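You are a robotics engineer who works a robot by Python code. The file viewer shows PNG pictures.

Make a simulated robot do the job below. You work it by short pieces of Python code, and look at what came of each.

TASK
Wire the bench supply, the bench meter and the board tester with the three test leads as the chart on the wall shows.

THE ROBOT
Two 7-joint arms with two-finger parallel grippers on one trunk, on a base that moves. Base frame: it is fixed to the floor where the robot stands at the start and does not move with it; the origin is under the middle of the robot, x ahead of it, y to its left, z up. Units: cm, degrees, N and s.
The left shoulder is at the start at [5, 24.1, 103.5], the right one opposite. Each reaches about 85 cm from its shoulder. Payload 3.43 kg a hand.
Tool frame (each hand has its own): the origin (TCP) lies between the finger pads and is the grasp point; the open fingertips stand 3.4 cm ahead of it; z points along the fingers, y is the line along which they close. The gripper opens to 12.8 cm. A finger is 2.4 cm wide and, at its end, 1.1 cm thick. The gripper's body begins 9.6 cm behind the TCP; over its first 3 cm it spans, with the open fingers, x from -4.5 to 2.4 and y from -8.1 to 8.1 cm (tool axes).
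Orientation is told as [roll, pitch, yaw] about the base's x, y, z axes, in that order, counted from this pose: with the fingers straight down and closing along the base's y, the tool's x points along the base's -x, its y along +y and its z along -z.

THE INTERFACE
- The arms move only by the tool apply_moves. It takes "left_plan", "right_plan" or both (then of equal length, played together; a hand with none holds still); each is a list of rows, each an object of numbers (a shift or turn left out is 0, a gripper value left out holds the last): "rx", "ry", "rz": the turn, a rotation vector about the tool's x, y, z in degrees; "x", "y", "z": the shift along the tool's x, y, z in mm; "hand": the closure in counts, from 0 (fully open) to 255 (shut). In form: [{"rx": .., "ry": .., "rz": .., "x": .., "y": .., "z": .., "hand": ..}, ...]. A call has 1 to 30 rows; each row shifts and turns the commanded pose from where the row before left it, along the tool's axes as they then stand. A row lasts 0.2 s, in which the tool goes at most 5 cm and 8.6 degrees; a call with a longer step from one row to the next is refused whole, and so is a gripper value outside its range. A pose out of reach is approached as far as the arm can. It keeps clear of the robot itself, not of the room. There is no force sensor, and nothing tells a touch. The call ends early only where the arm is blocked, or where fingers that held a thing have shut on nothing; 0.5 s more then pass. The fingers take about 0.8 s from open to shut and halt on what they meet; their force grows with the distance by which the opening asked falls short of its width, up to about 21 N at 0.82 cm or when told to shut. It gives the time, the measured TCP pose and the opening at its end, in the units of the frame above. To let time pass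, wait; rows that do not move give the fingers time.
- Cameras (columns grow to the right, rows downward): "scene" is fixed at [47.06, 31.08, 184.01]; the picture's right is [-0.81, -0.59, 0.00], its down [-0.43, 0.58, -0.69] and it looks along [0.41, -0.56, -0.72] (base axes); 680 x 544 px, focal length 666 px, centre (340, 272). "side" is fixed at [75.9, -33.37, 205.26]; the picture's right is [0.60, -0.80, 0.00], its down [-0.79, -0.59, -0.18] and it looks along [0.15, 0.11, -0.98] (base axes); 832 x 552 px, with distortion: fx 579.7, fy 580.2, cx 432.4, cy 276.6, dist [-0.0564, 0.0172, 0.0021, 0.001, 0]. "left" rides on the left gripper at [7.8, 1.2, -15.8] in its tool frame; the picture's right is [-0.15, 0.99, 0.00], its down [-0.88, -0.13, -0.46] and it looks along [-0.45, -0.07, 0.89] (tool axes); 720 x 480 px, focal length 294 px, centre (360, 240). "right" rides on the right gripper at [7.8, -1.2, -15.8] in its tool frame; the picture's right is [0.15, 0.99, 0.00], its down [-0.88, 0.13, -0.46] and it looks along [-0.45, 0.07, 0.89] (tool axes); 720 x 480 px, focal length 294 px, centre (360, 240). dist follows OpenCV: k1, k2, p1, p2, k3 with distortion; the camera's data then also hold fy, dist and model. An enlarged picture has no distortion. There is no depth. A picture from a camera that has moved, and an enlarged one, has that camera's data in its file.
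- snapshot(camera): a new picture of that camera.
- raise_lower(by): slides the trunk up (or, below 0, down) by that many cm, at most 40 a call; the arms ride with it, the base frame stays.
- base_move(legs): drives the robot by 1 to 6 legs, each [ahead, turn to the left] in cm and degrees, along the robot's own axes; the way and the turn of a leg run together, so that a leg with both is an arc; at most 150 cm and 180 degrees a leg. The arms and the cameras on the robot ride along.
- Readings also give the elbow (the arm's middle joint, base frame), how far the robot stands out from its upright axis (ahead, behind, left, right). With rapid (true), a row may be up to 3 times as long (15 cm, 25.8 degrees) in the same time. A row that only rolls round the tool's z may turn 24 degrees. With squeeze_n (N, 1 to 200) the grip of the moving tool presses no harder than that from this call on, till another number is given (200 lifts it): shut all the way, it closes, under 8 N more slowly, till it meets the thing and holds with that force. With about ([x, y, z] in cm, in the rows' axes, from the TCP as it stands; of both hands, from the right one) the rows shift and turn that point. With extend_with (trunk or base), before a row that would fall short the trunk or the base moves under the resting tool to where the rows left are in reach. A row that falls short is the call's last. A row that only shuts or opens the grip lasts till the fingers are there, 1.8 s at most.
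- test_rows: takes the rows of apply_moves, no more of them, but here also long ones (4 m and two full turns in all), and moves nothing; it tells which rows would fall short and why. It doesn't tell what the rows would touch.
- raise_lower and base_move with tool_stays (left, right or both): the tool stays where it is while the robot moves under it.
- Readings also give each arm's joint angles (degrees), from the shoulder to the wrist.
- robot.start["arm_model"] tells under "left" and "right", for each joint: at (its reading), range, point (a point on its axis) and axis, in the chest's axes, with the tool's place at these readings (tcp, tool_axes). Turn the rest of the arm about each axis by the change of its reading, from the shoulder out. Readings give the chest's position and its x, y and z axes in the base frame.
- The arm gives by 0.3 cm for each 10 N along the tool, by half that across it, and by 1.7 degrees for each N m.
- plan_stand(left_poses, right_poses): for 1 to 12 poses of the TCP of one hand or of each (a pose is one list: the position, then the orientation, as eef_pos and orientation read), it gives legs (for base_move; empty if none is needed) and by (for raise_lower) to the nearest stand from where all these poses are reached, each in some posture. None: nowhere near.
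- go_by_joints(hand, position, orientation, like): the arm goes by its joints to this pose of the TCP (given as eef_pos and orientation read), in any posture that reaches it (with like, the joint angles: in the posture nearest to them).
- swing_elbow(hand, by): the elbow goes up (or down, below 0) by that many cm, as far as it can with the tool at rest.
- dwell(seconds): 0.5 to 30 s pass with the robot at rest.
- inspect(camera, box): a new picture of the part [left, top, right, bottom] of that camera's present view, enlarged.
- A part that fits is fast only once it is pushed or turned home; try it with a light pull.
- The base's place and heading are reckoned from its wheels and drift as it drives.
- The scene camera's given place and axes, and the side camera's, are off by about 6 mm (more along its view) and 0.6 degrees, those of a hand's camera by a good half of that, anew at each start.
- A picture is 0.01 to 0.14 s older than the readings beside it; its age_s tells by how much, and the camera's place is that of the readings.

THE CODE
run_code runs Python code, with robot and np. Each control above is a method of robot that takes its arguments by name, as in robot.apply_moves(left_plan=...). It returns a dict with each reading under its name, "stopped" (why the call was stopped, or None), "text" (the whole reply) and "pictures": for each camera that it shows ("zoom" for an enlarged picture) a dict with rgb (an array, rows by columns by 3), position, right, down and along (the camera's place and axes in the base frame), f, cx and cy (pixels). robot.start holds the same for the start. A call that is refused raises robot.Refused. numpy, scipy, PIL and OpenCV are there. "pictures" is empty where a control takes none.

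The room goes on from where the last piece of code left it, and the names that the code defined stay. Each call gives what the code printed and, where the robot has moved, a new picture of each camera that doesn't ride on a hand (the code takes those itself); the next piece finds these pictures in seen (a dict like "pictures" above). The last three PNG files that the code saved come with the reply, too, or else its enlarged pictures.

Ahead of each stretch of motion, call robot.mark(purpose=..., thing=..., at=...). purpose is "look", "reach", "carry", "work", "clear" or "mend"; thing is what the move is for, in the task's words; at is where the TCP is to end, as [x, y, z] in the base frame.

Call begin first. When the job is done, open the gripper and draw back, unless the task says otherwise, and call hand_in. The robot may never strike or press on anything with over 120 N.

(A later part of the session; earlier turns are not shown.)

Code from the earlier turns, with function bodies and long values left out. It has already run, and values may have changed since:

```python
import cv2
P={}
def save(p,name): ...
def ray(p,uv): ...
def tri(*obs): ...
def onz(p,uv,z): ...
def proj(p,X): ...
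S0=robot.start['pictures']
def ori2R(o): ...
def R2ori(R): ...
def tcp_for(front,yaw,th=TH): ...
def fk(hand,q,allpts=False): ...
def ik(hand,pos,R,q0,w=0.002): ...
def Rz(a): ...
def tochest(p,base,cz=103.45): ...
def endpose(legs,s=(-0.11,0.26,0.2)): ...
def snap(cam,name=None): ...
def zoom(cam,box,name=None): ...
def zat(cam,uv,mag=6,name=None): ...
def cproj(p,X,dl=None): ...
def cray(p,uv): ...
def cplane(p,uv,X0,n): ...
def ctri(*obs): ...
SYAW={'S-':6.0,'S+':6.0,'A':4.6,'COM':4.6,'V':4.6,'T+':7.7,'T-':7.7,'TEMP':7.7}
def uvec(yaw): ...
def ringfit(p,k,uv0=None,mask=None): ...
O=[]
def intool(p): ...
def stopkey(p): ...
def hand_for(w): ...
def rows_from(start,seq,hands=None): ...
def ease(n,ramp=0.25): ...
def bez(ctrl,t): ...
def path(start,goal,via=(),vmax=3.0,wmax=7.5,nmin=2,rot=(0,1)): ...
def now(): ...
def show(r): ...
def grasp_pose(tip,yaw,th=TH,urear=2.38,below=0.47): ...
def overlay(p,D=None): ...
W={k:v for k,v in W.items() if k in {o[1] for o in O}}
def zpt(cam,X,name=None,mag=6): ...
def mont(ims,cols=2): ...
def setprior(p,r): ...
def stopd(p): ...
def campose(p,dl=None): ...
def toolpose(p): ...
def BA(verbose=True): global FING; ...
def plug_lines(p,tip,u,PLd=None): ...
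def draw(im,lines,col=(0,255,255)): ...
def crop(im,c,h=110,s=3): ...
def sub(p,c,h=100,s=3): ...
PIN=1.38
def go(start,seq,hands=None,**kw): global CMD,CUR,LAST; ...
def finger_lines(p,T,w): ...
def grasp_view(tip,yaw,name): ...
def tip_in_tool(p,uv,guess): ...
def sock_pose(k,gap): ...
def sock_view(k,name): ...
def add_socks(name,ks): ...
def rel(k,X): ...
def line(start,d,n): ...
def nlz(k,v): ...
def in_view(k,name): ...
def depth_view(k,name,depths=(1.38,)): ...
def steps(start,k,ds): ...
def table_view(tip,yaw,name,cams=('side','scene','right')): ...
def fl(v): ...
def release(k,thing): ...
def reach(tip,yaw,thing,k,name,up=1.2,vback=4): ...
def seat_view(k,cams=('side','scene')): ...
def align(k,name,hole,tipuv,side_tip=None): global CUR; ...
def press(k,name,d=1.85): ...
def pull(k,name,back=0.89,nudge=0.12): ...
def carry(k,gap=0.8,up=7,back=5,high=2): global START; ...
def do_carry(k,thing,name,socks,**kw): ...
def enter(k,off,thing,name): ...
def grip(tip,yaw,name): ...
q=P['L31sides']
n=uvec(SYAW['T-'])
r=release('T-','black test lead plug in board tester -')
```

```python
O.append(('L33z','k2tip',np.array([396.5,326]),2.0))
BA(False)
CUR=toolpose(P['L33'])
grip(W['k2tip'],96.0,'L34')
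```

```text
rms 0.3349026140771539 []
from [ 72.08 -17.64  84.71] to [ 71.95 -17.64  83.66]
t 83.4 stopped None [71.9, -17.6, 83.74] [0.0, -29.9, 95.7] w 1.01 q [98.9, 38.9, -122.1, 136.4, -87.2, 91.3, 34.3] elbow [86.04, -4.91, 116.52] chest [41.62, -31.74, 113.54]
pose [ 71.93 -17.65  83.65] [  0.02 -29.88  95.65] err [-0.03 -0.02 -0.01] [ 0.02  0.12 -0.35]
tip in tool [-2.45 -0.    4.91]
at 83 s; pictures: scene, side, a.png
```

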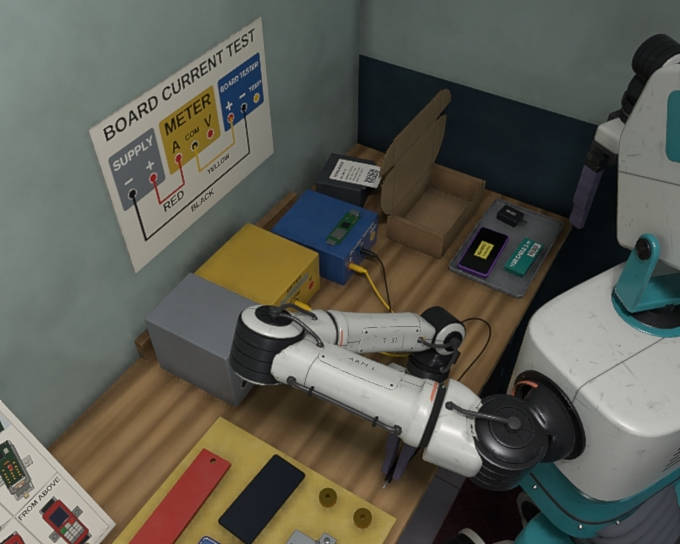

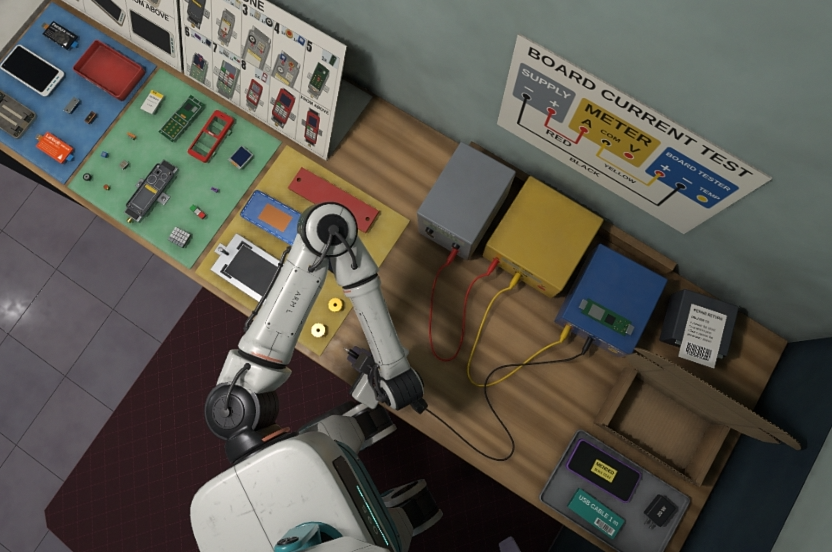

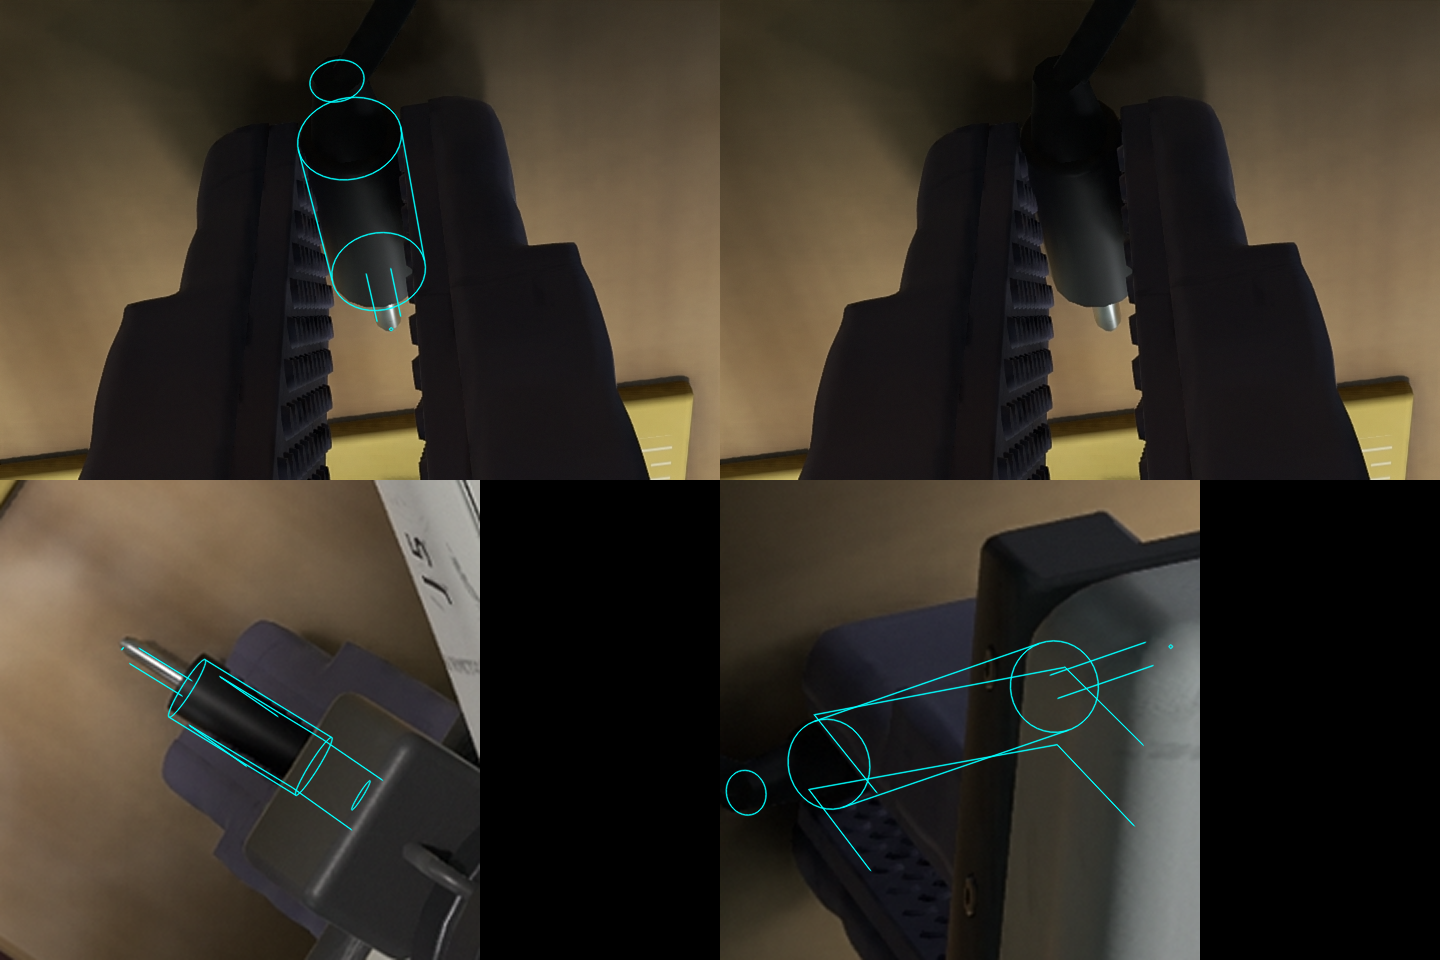

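```python
TIP=tip_in_tool(P['L34'],(390,328),CUR[1].T@(W['k2tip']-CUR[0]));PITCH=R2ori(CUR[1])[1];print(TIP,PITCH)
do_carry('S-','black test lead plug to bench supply -','L35',[],back=6,up=9,high=4)
```

```text
[-2.44 -0.02  4.92] -29.88257945390531
16 every row is in reach
t 87.1 stopped None [96.58, -14.25, 87.18] [0.1, -30.0, 6.2] w 1.0 q [108.5, 77.0, -122.5, 129.2, -127.0, 73.7, -90.5] elbow [75.61, 11.99, 114.64] chest [41.58, -31.91, 113.18]
pose [ 96.57 -14.23  87.12] [  0.07 -29.96   6.07] err [-0.04 -0.16  0.09] [ 0.07 -0.08 -0.16]
tip-socket (n,l,z) [-0.85 -0.16  0.1 ]
Traceback (most recent call last):
  File "code61", line 2, in <module>
    do_carry('S-','black test lead plug to bench supply -','L35',[],back=6,up=9,high=4)
    ~~~~~~~~^^^^^^^^^^^^^^^^^^^^^^^^^^^^^^^^^^^^^^^^^^^^^^^^^^^^^^^^^^^^^^^^^^^^^^^^^^^
  File "code38", line 12, in do_carry
    sock_view(k,name);add_socks(name,socks)
                      ~~~~~~~~~^^^^^^^^^^^^
  File "code23", line 10, in add_socks
    return mont(ims,len(ims))
  File "code17", line 8, in mont
    h=max(i.shape[0] for i in ims);w=max(i.shape[1] for i in ims)
ValueError: max() iterable argument is empty
at 87 s; pictures: scene, side, a.png, b.png
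```

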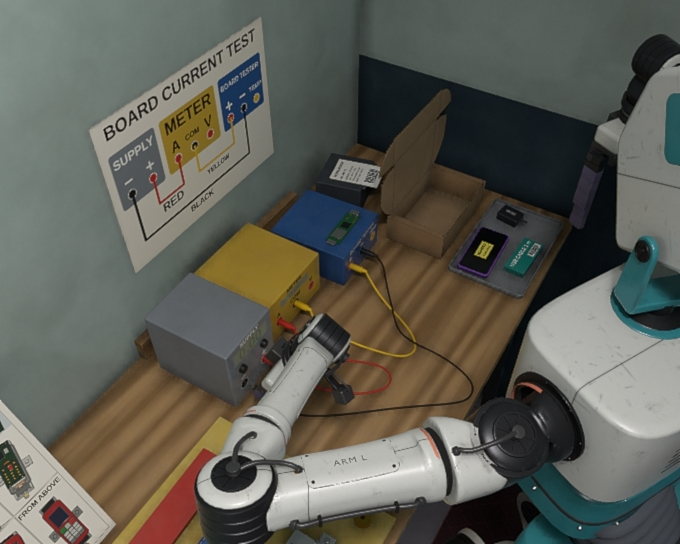

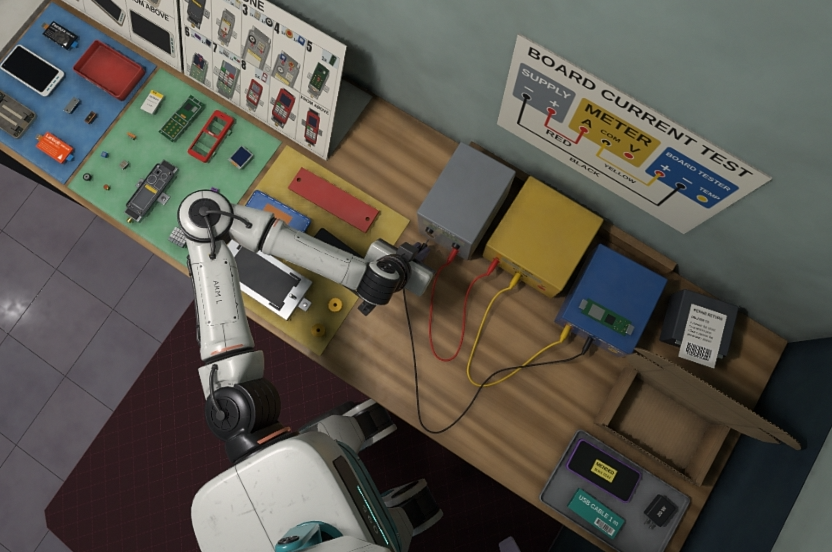

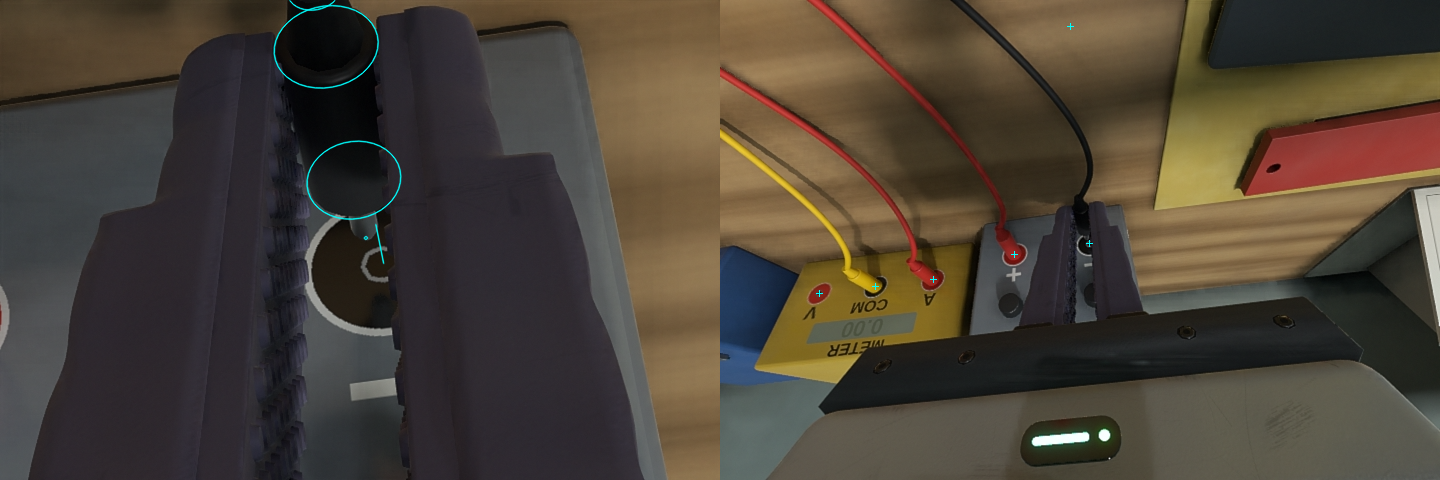

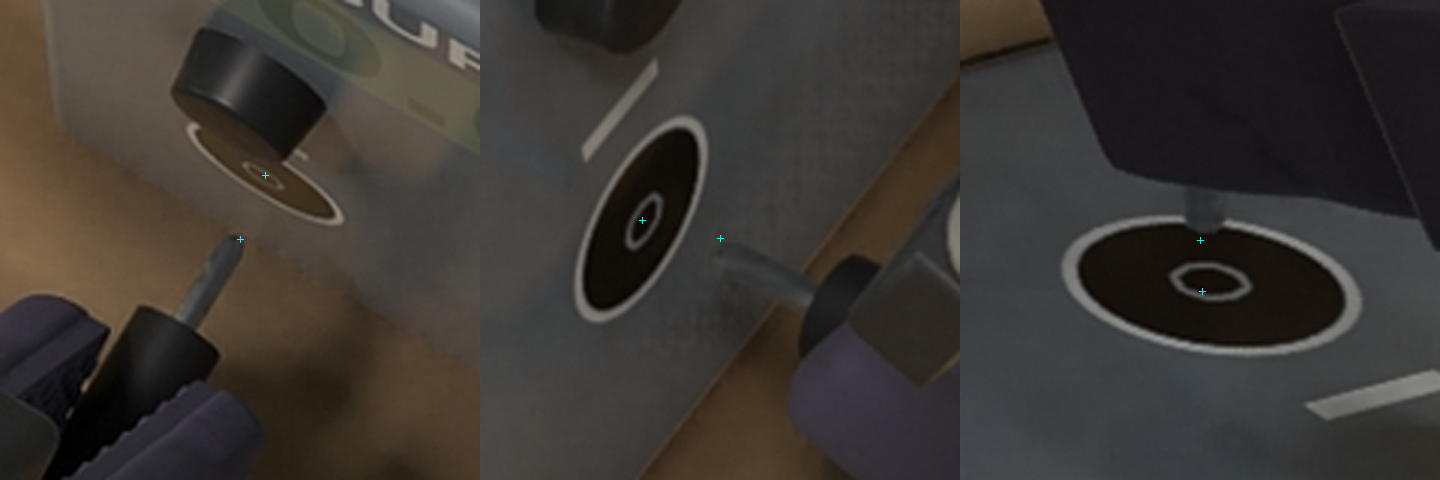

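```python
add_socks('L35',['V'])
P['L35zs']=sub(P['L35z'],(370,262),80,3)
off=align('S-','L35',((382-290)*3,(264.5-182)*3),(228,168),(238,235))
X,e=ctri((P['L35zs'],(228,168)),(P['L35sides'],(238,235)),(P['L35scenes'],(238,252)));print(rel('S-',X),e)
```

```text
V [363.3  243.07] [0.04 0.02 1.07] True
rms 0.3313929953016482 []
model [-0.89 -0.13  0.11] [-2.44 -0.02  4.92]
tri [-0.82 -0.12  0.07] [0.02 0.02]
[-0.83 -0.1   0.03] [0.05 0.02 0.06]
at 87 s; pictures: a.png
```

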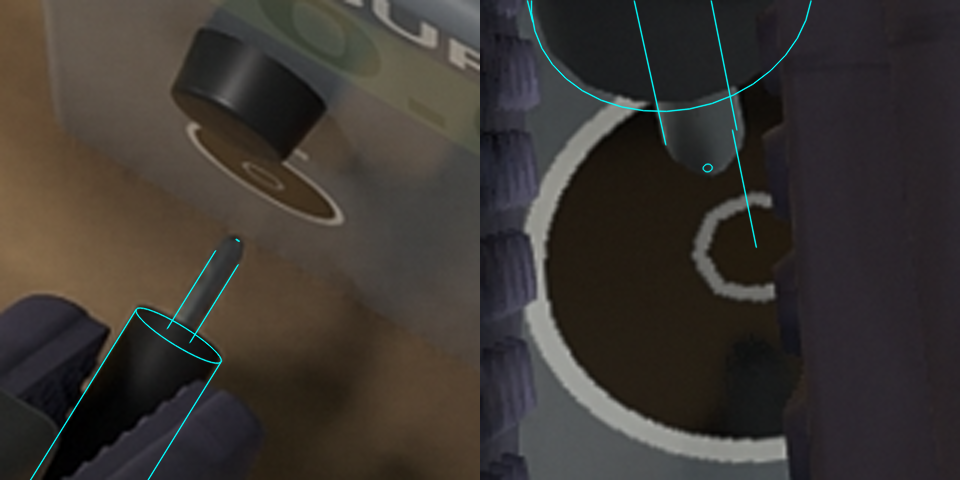

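```python
enter('S-',[-0.85,-0.12,0.06],'black test lead plug into bench supply -','L36')
```

```text
t 88.3 stopped None [97.7, -13.85, 86.98] [-0.2, -29.9, 6.1] w 1.0 q [108.3, 76.7, -122.2, 126.8, -126.2, 72.4, -92.3] elbow [75.71, 11.79, 114.88] chest [41.56, -31.91, 113.2]
pose [ 97.7  -13.84  86.97] [ -0.11 -29.83   6.08] err [ 0.03  0.13 -0.1 ] [-0.11  0.06 -0.15]
at 88 s; pictures: scene, side, b.png
```

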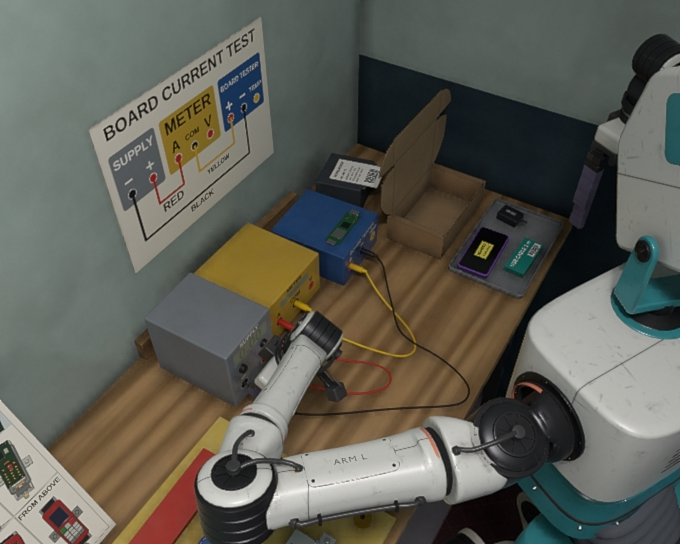

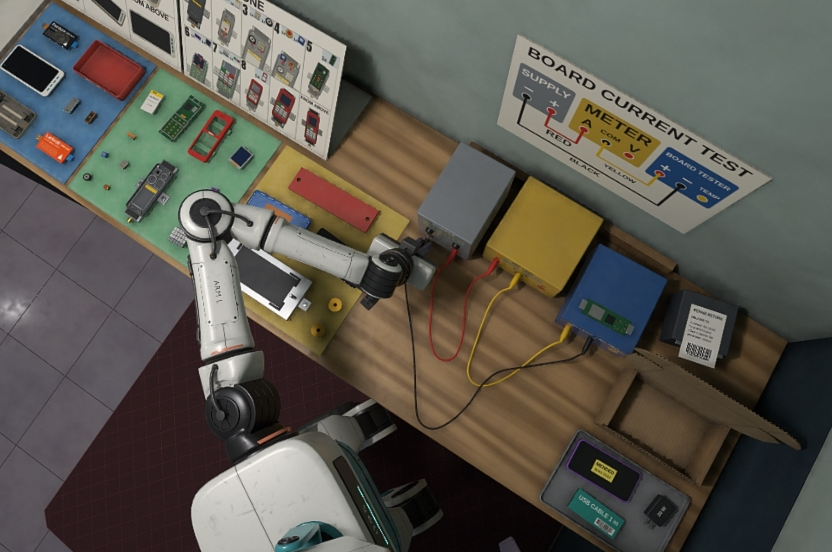

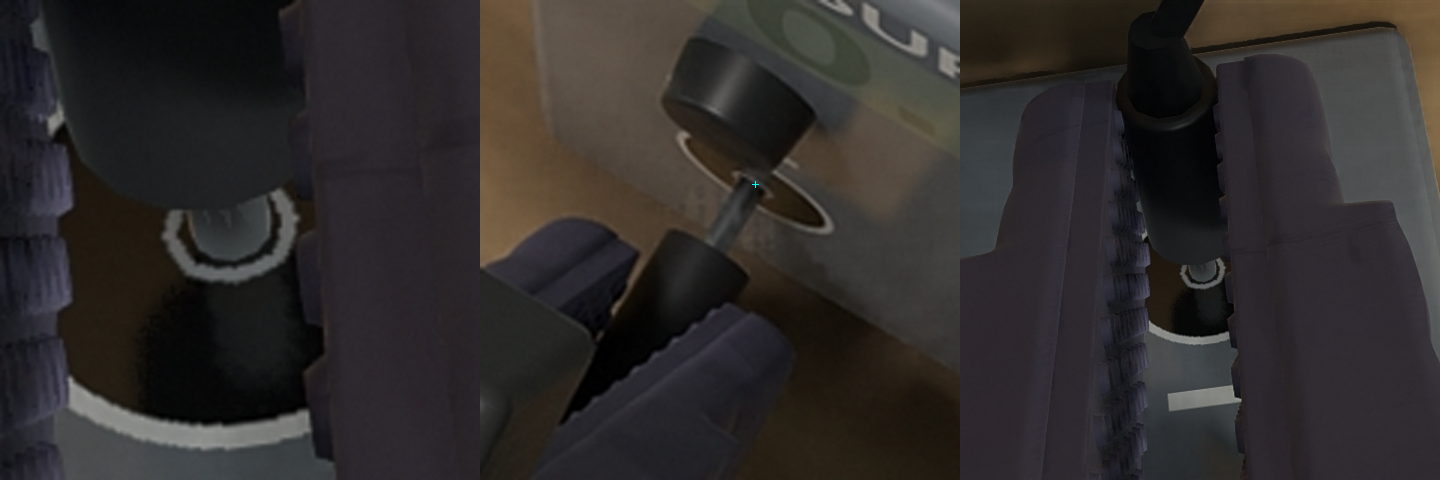

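```python
press('S-','L37',d=2.0)
q=P['L37sides'];n=uvec(SYAW['S-'])
save(mont([draw(q['rgb'],plug_lines(q,W['S-']+PIN*n,n)[:1]),seat_view('S-',('scene',))]),'a')
```

```text
t 89.6 stopped None [98.8, -13.77, 86.91] [-0.1, -28.7, 6.0] w 1.0 q [108.1, 75.8, -121.6, 123.2, -123.4, 70.9, -95.4] elbow [75.91, 11.93, 115.19] chest [41.48, -31.88, 113.37]
pose [ 98.85 -13.77  86.91] [ -0.06 -28.65   5.92] err [-0.79 -0.07 -0.16] [-0.06  1.24 -0.31]
at 90 s; pictures: scene, side, b.png, a.png
```

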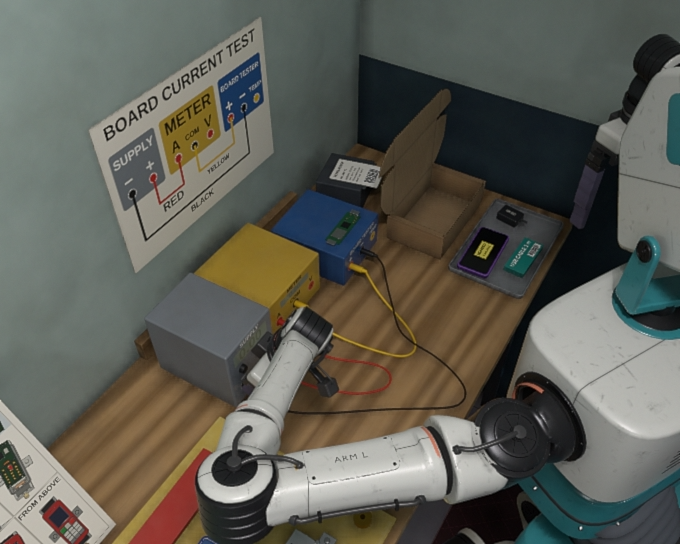

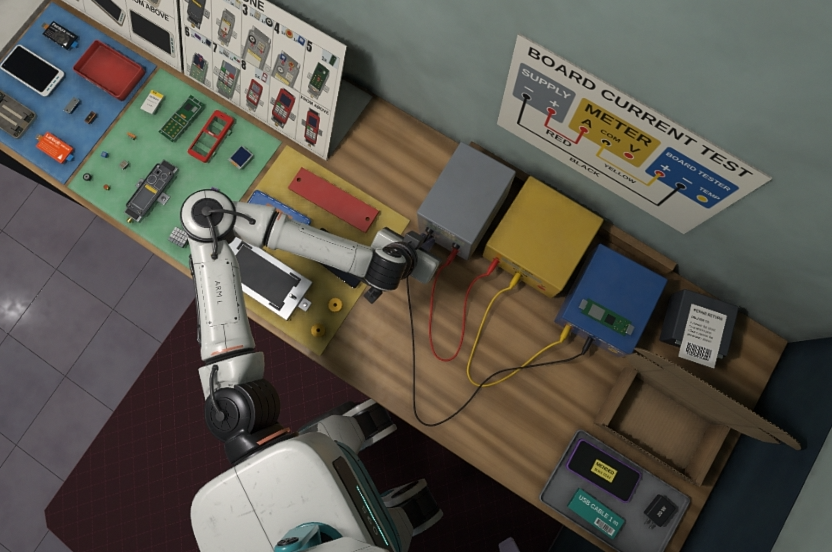

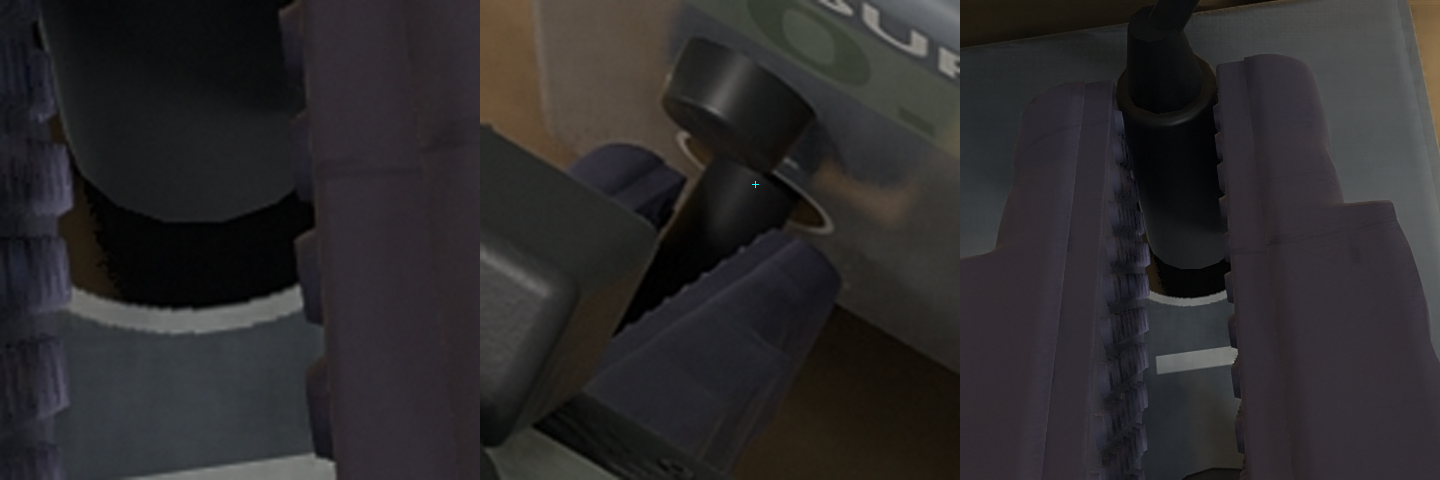

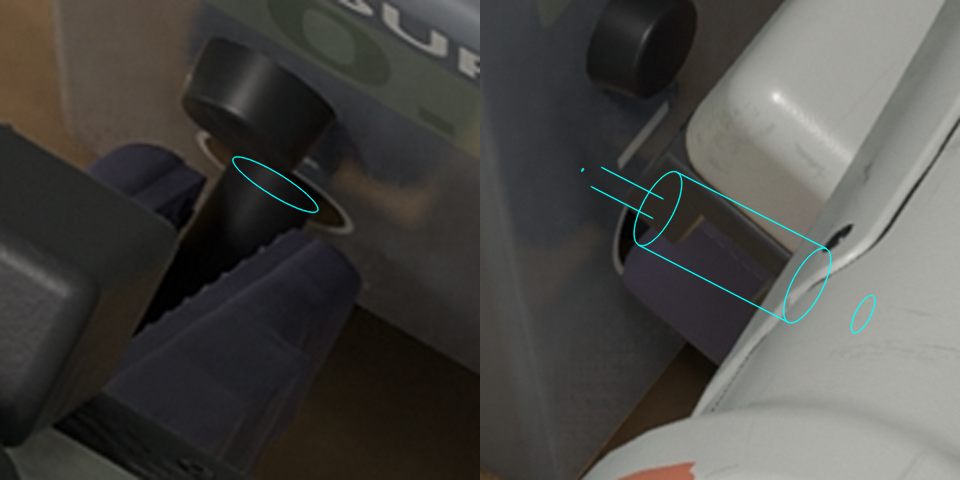

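```python
pull('S-','L38',back=1.08,nudge=0.08)
```

```text
t 90.9 stopped None [98.67, -13.73, 87.03] [-0.2, -30.1, 6.2] w 1.0 q [107.6, 76.2, -121.5, 124.7, -125.9, 71.4, -93.4] elbow [76.06, 12.03, 114.98] chest [41.62, -31.78, 113.28]
pose [ 98.69 -13.72  86.93] [ -0.18 -30.05   6.2 ] err [ 0.11  0.15 -0.14] [-0.18 -0.16 -0.03]
at 91 s; pictures: scene, side, b.png
```

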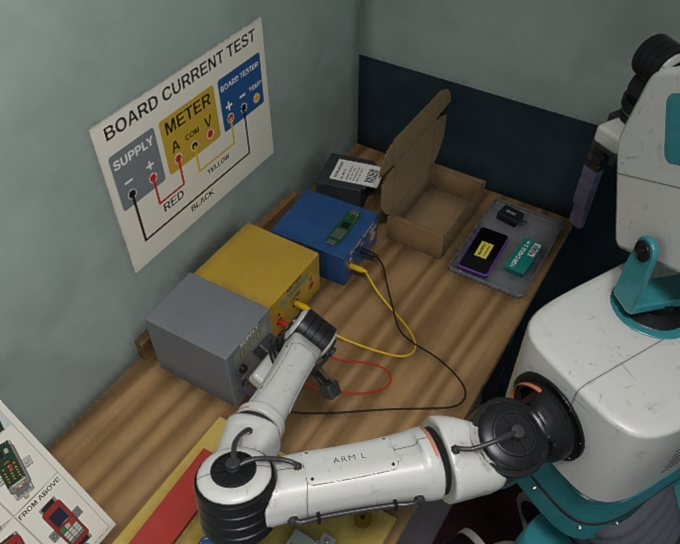

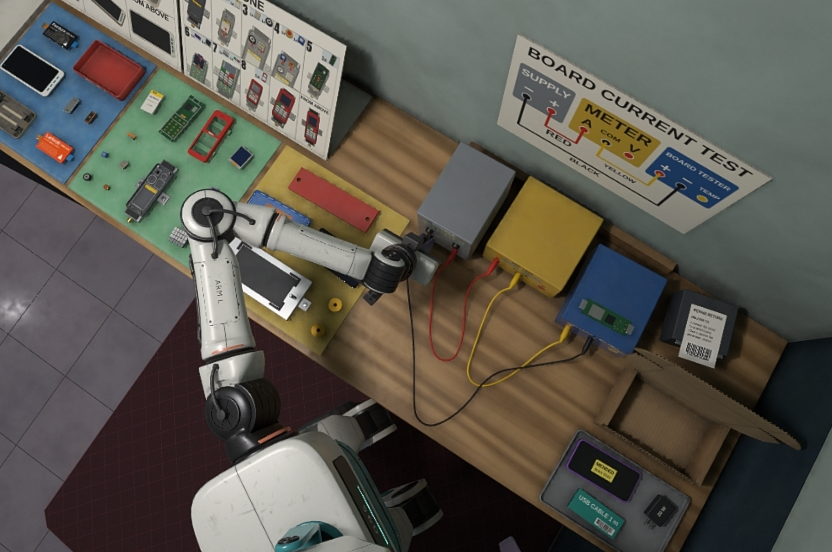

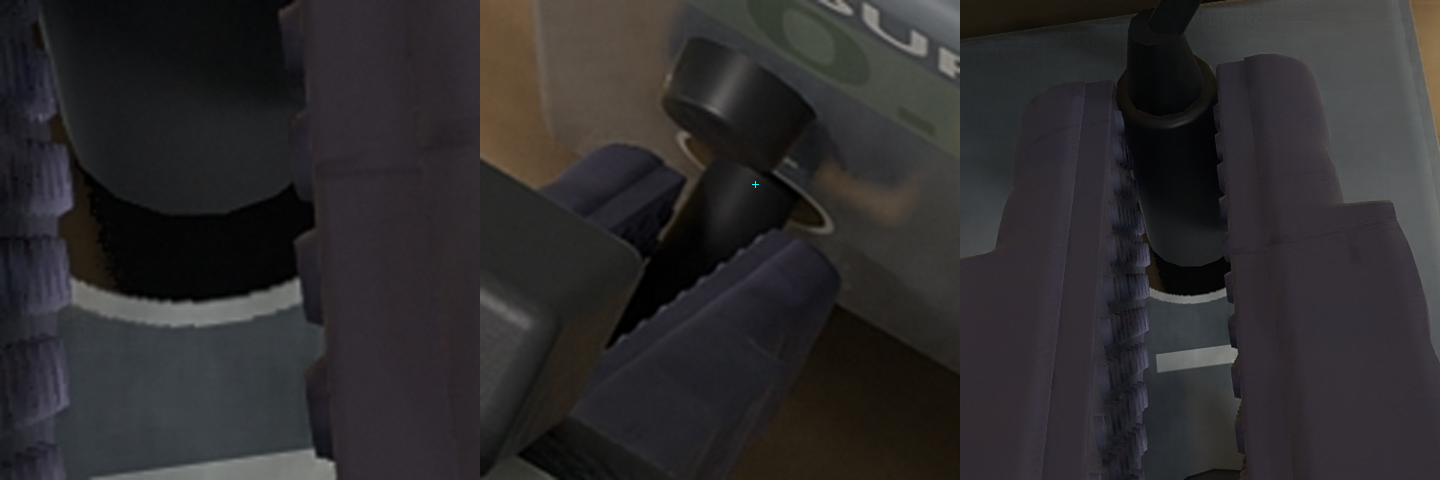

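```python
end=(np.array([84.,-15,103]),ori2R([0,-10,6]))
seq=[CMD]+path(CMD,end,via=[CMD[0]+nlz('S-',[-6,0,6.5])],vmax=3.5)
r=robot.test_rows(left_plan=rows_from(CMD,seq));print(len(seq),r['text'])
if 'every row is in reach' in r['text']:
    robot.mark(purpose='clear',thing='black test lead plug in bench supply -',at=fl(end[0]))
    n=len(seq);hands=[195]+[None]*3+[int(v) for v in np.linspace(195,0,n-3)[1:]]
    go(CMD,seq,hands)
    ks=['S-','S+','A','COM','T+','T-']
    save(mont([seat_view(k,('side',)) for k in ks],3),'a');save(mont([seat_view(k,('scene',)) for k in ks],3),'b')
    s1=robot.snapshot(camera='side')['pictures']['side']['rgb']
    d=np.abs(cv2.GaussianBlur(s1,(3,3),0).astype(int)-cv2.GaussianBlur(S0['side']['rgb'],(3,3),0).astype(int))
    save(mont([zoom('side',[380,20,800,440]),np.clip(d*3,0,255).astype(np.uint8)]),'c')
```

```text
9 every row is in reach
t 93.5 stopped None [83.96, -14.88, 103.06] [-0.3, -10.1, 5.7] w 12.79 q [130.2, 78.5, -102.2, 134.2, -75.3, 102.8, -95.4] elbow [73.57, 13.32, 118.15] chest [41.6, -31.8, 113.35]
pose [ 83.98 -14.91 103.06] [ -0.29 -10.05   5.7 ] err [-0.02  0.09  0.06] [-0.29 -0.05 -0.3 ]
at 94 s; pictures: scene, side, a.png, b.png, c.png
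```

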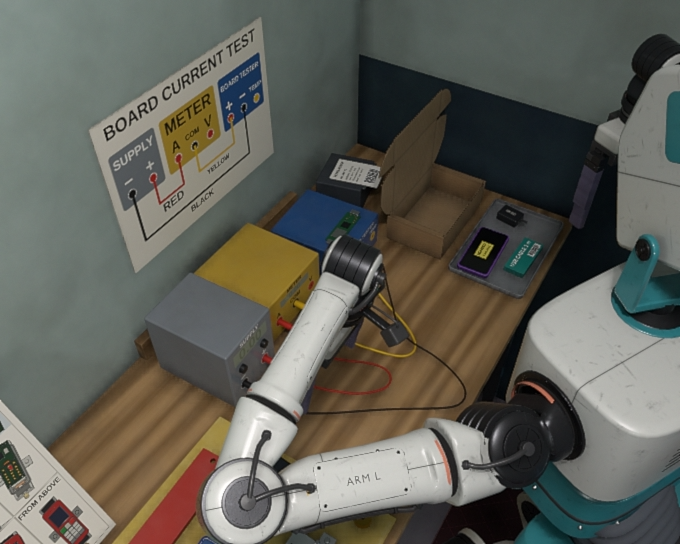

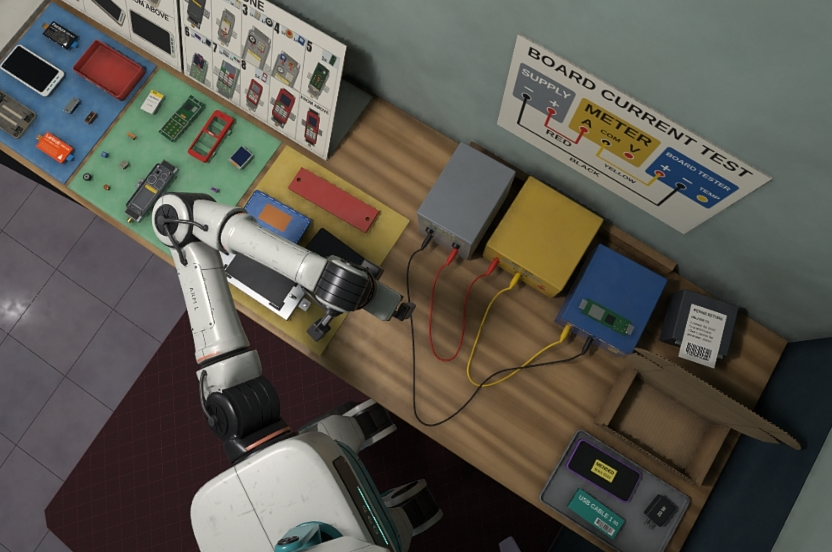

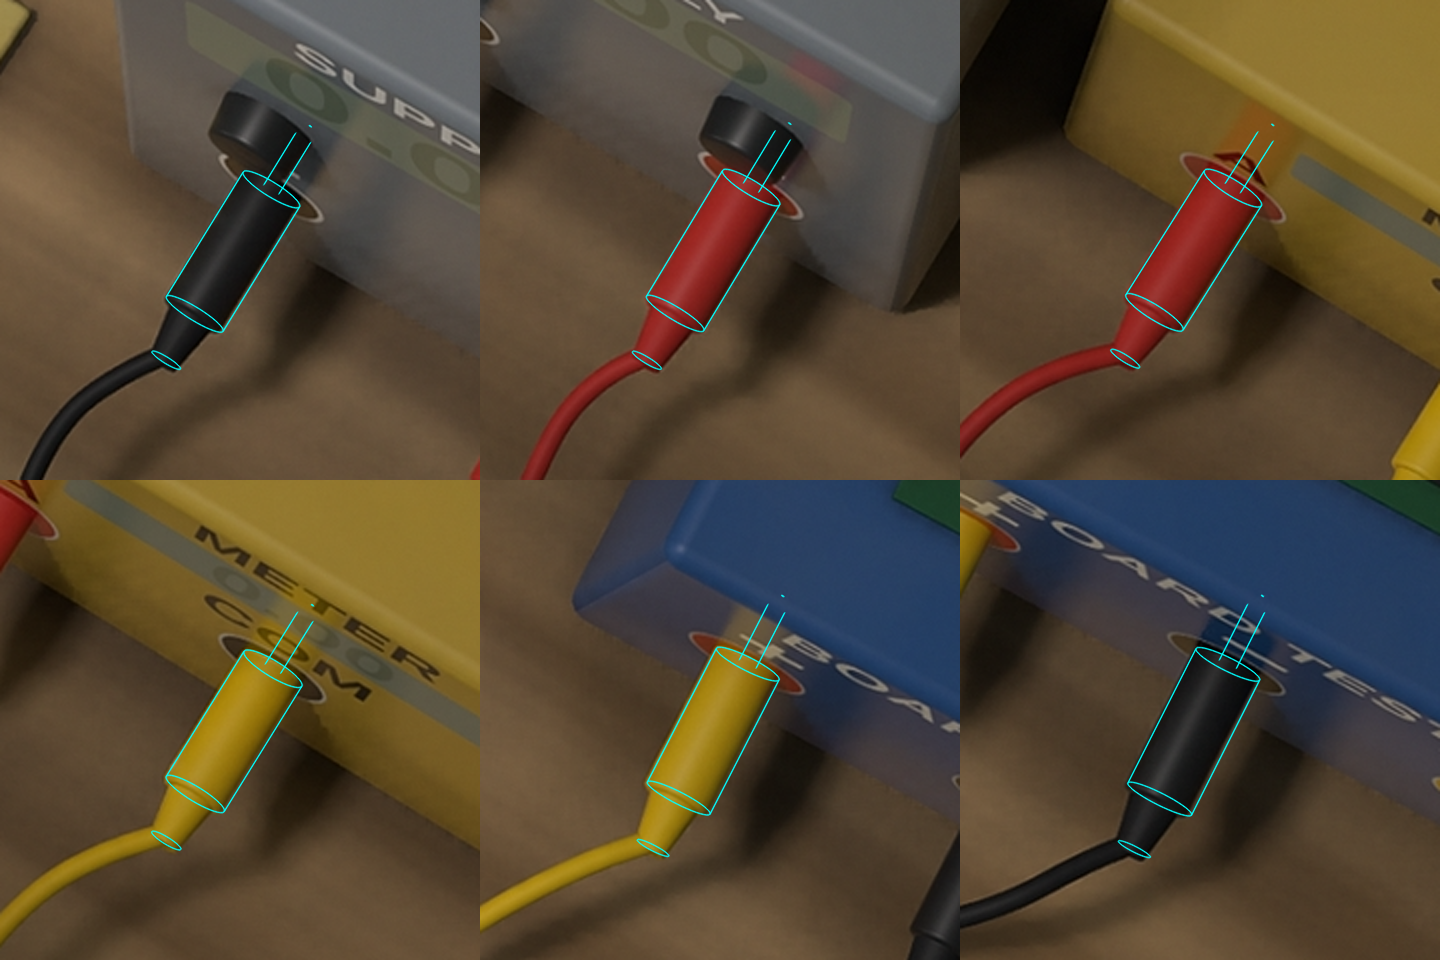

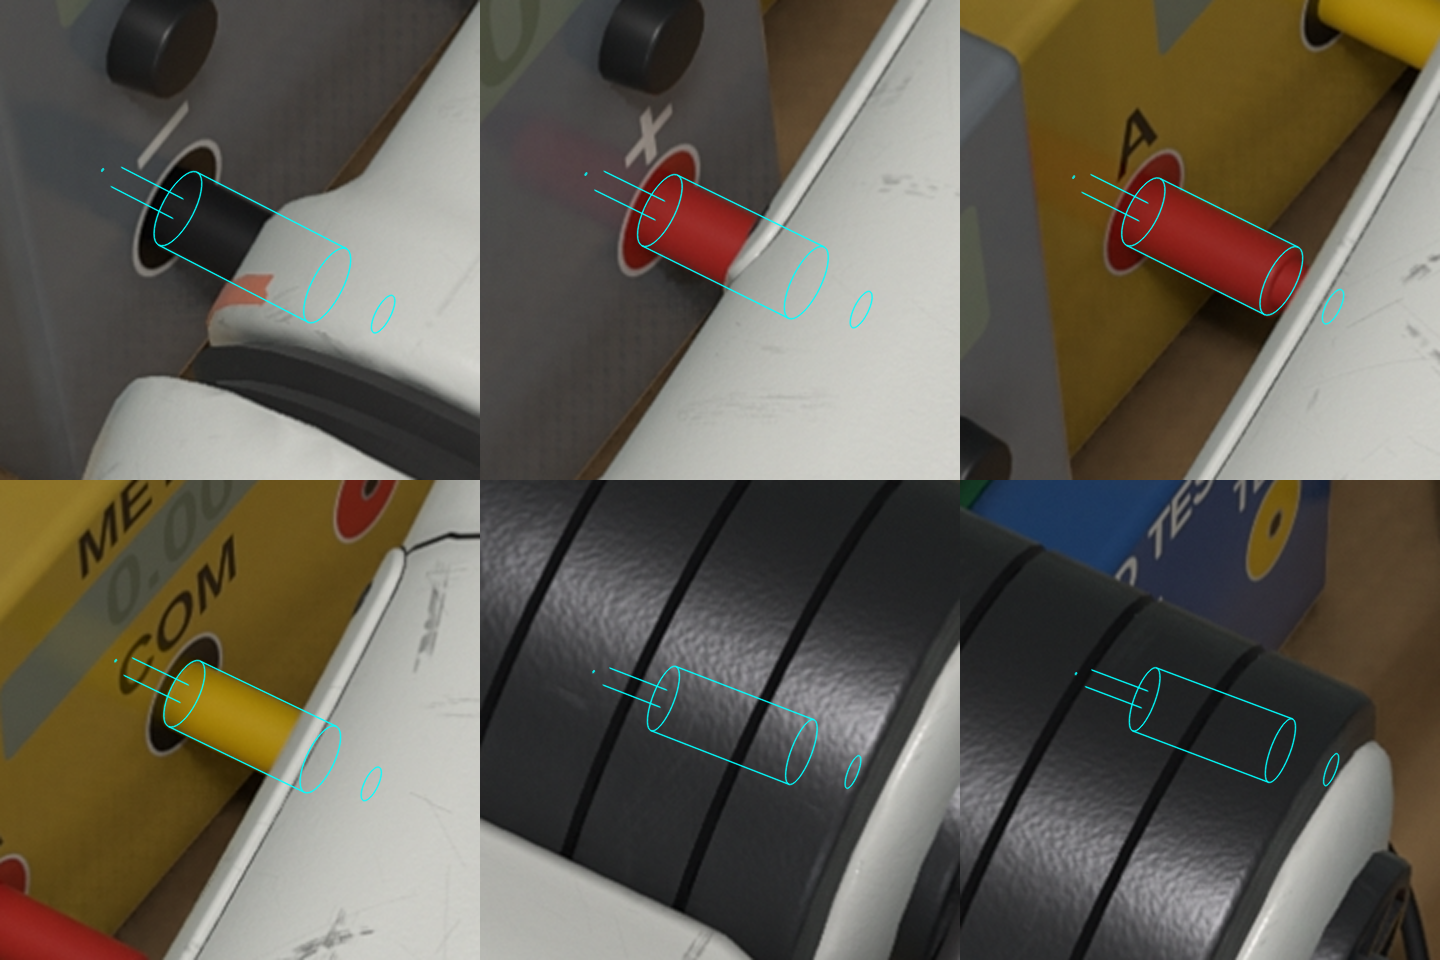

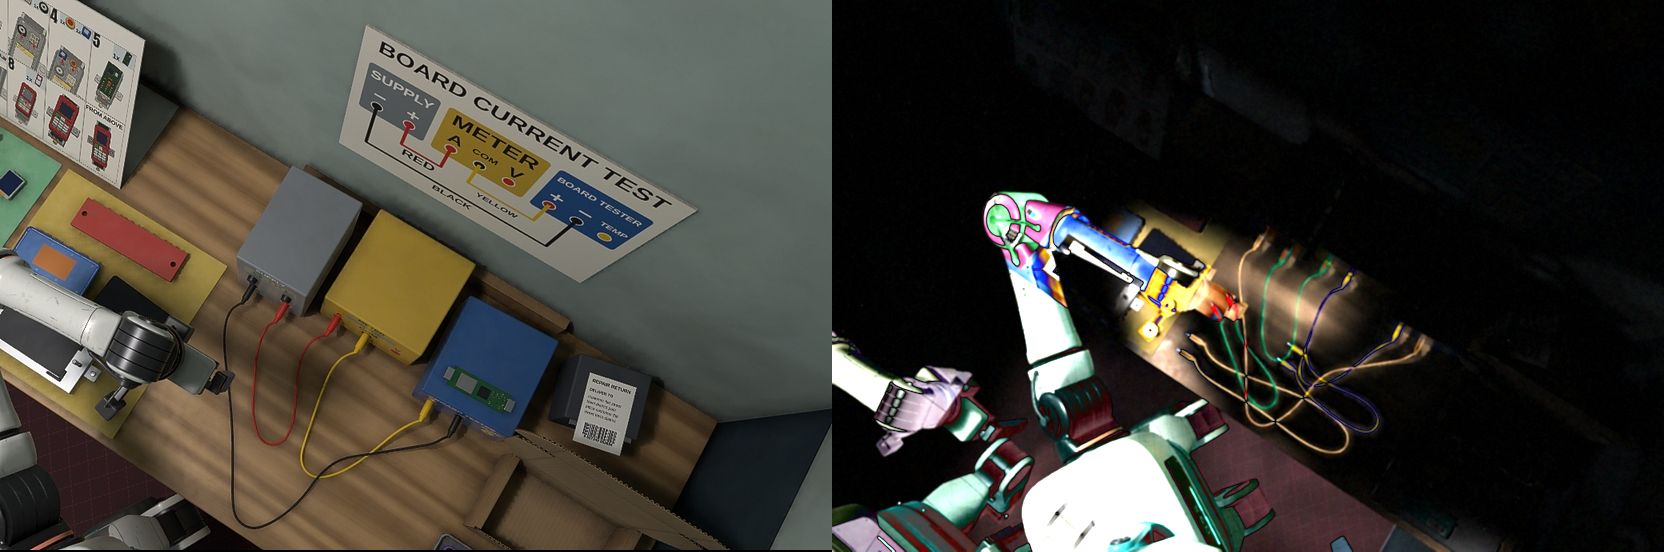

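Request:
hand_in()

```text
Handed in.
```

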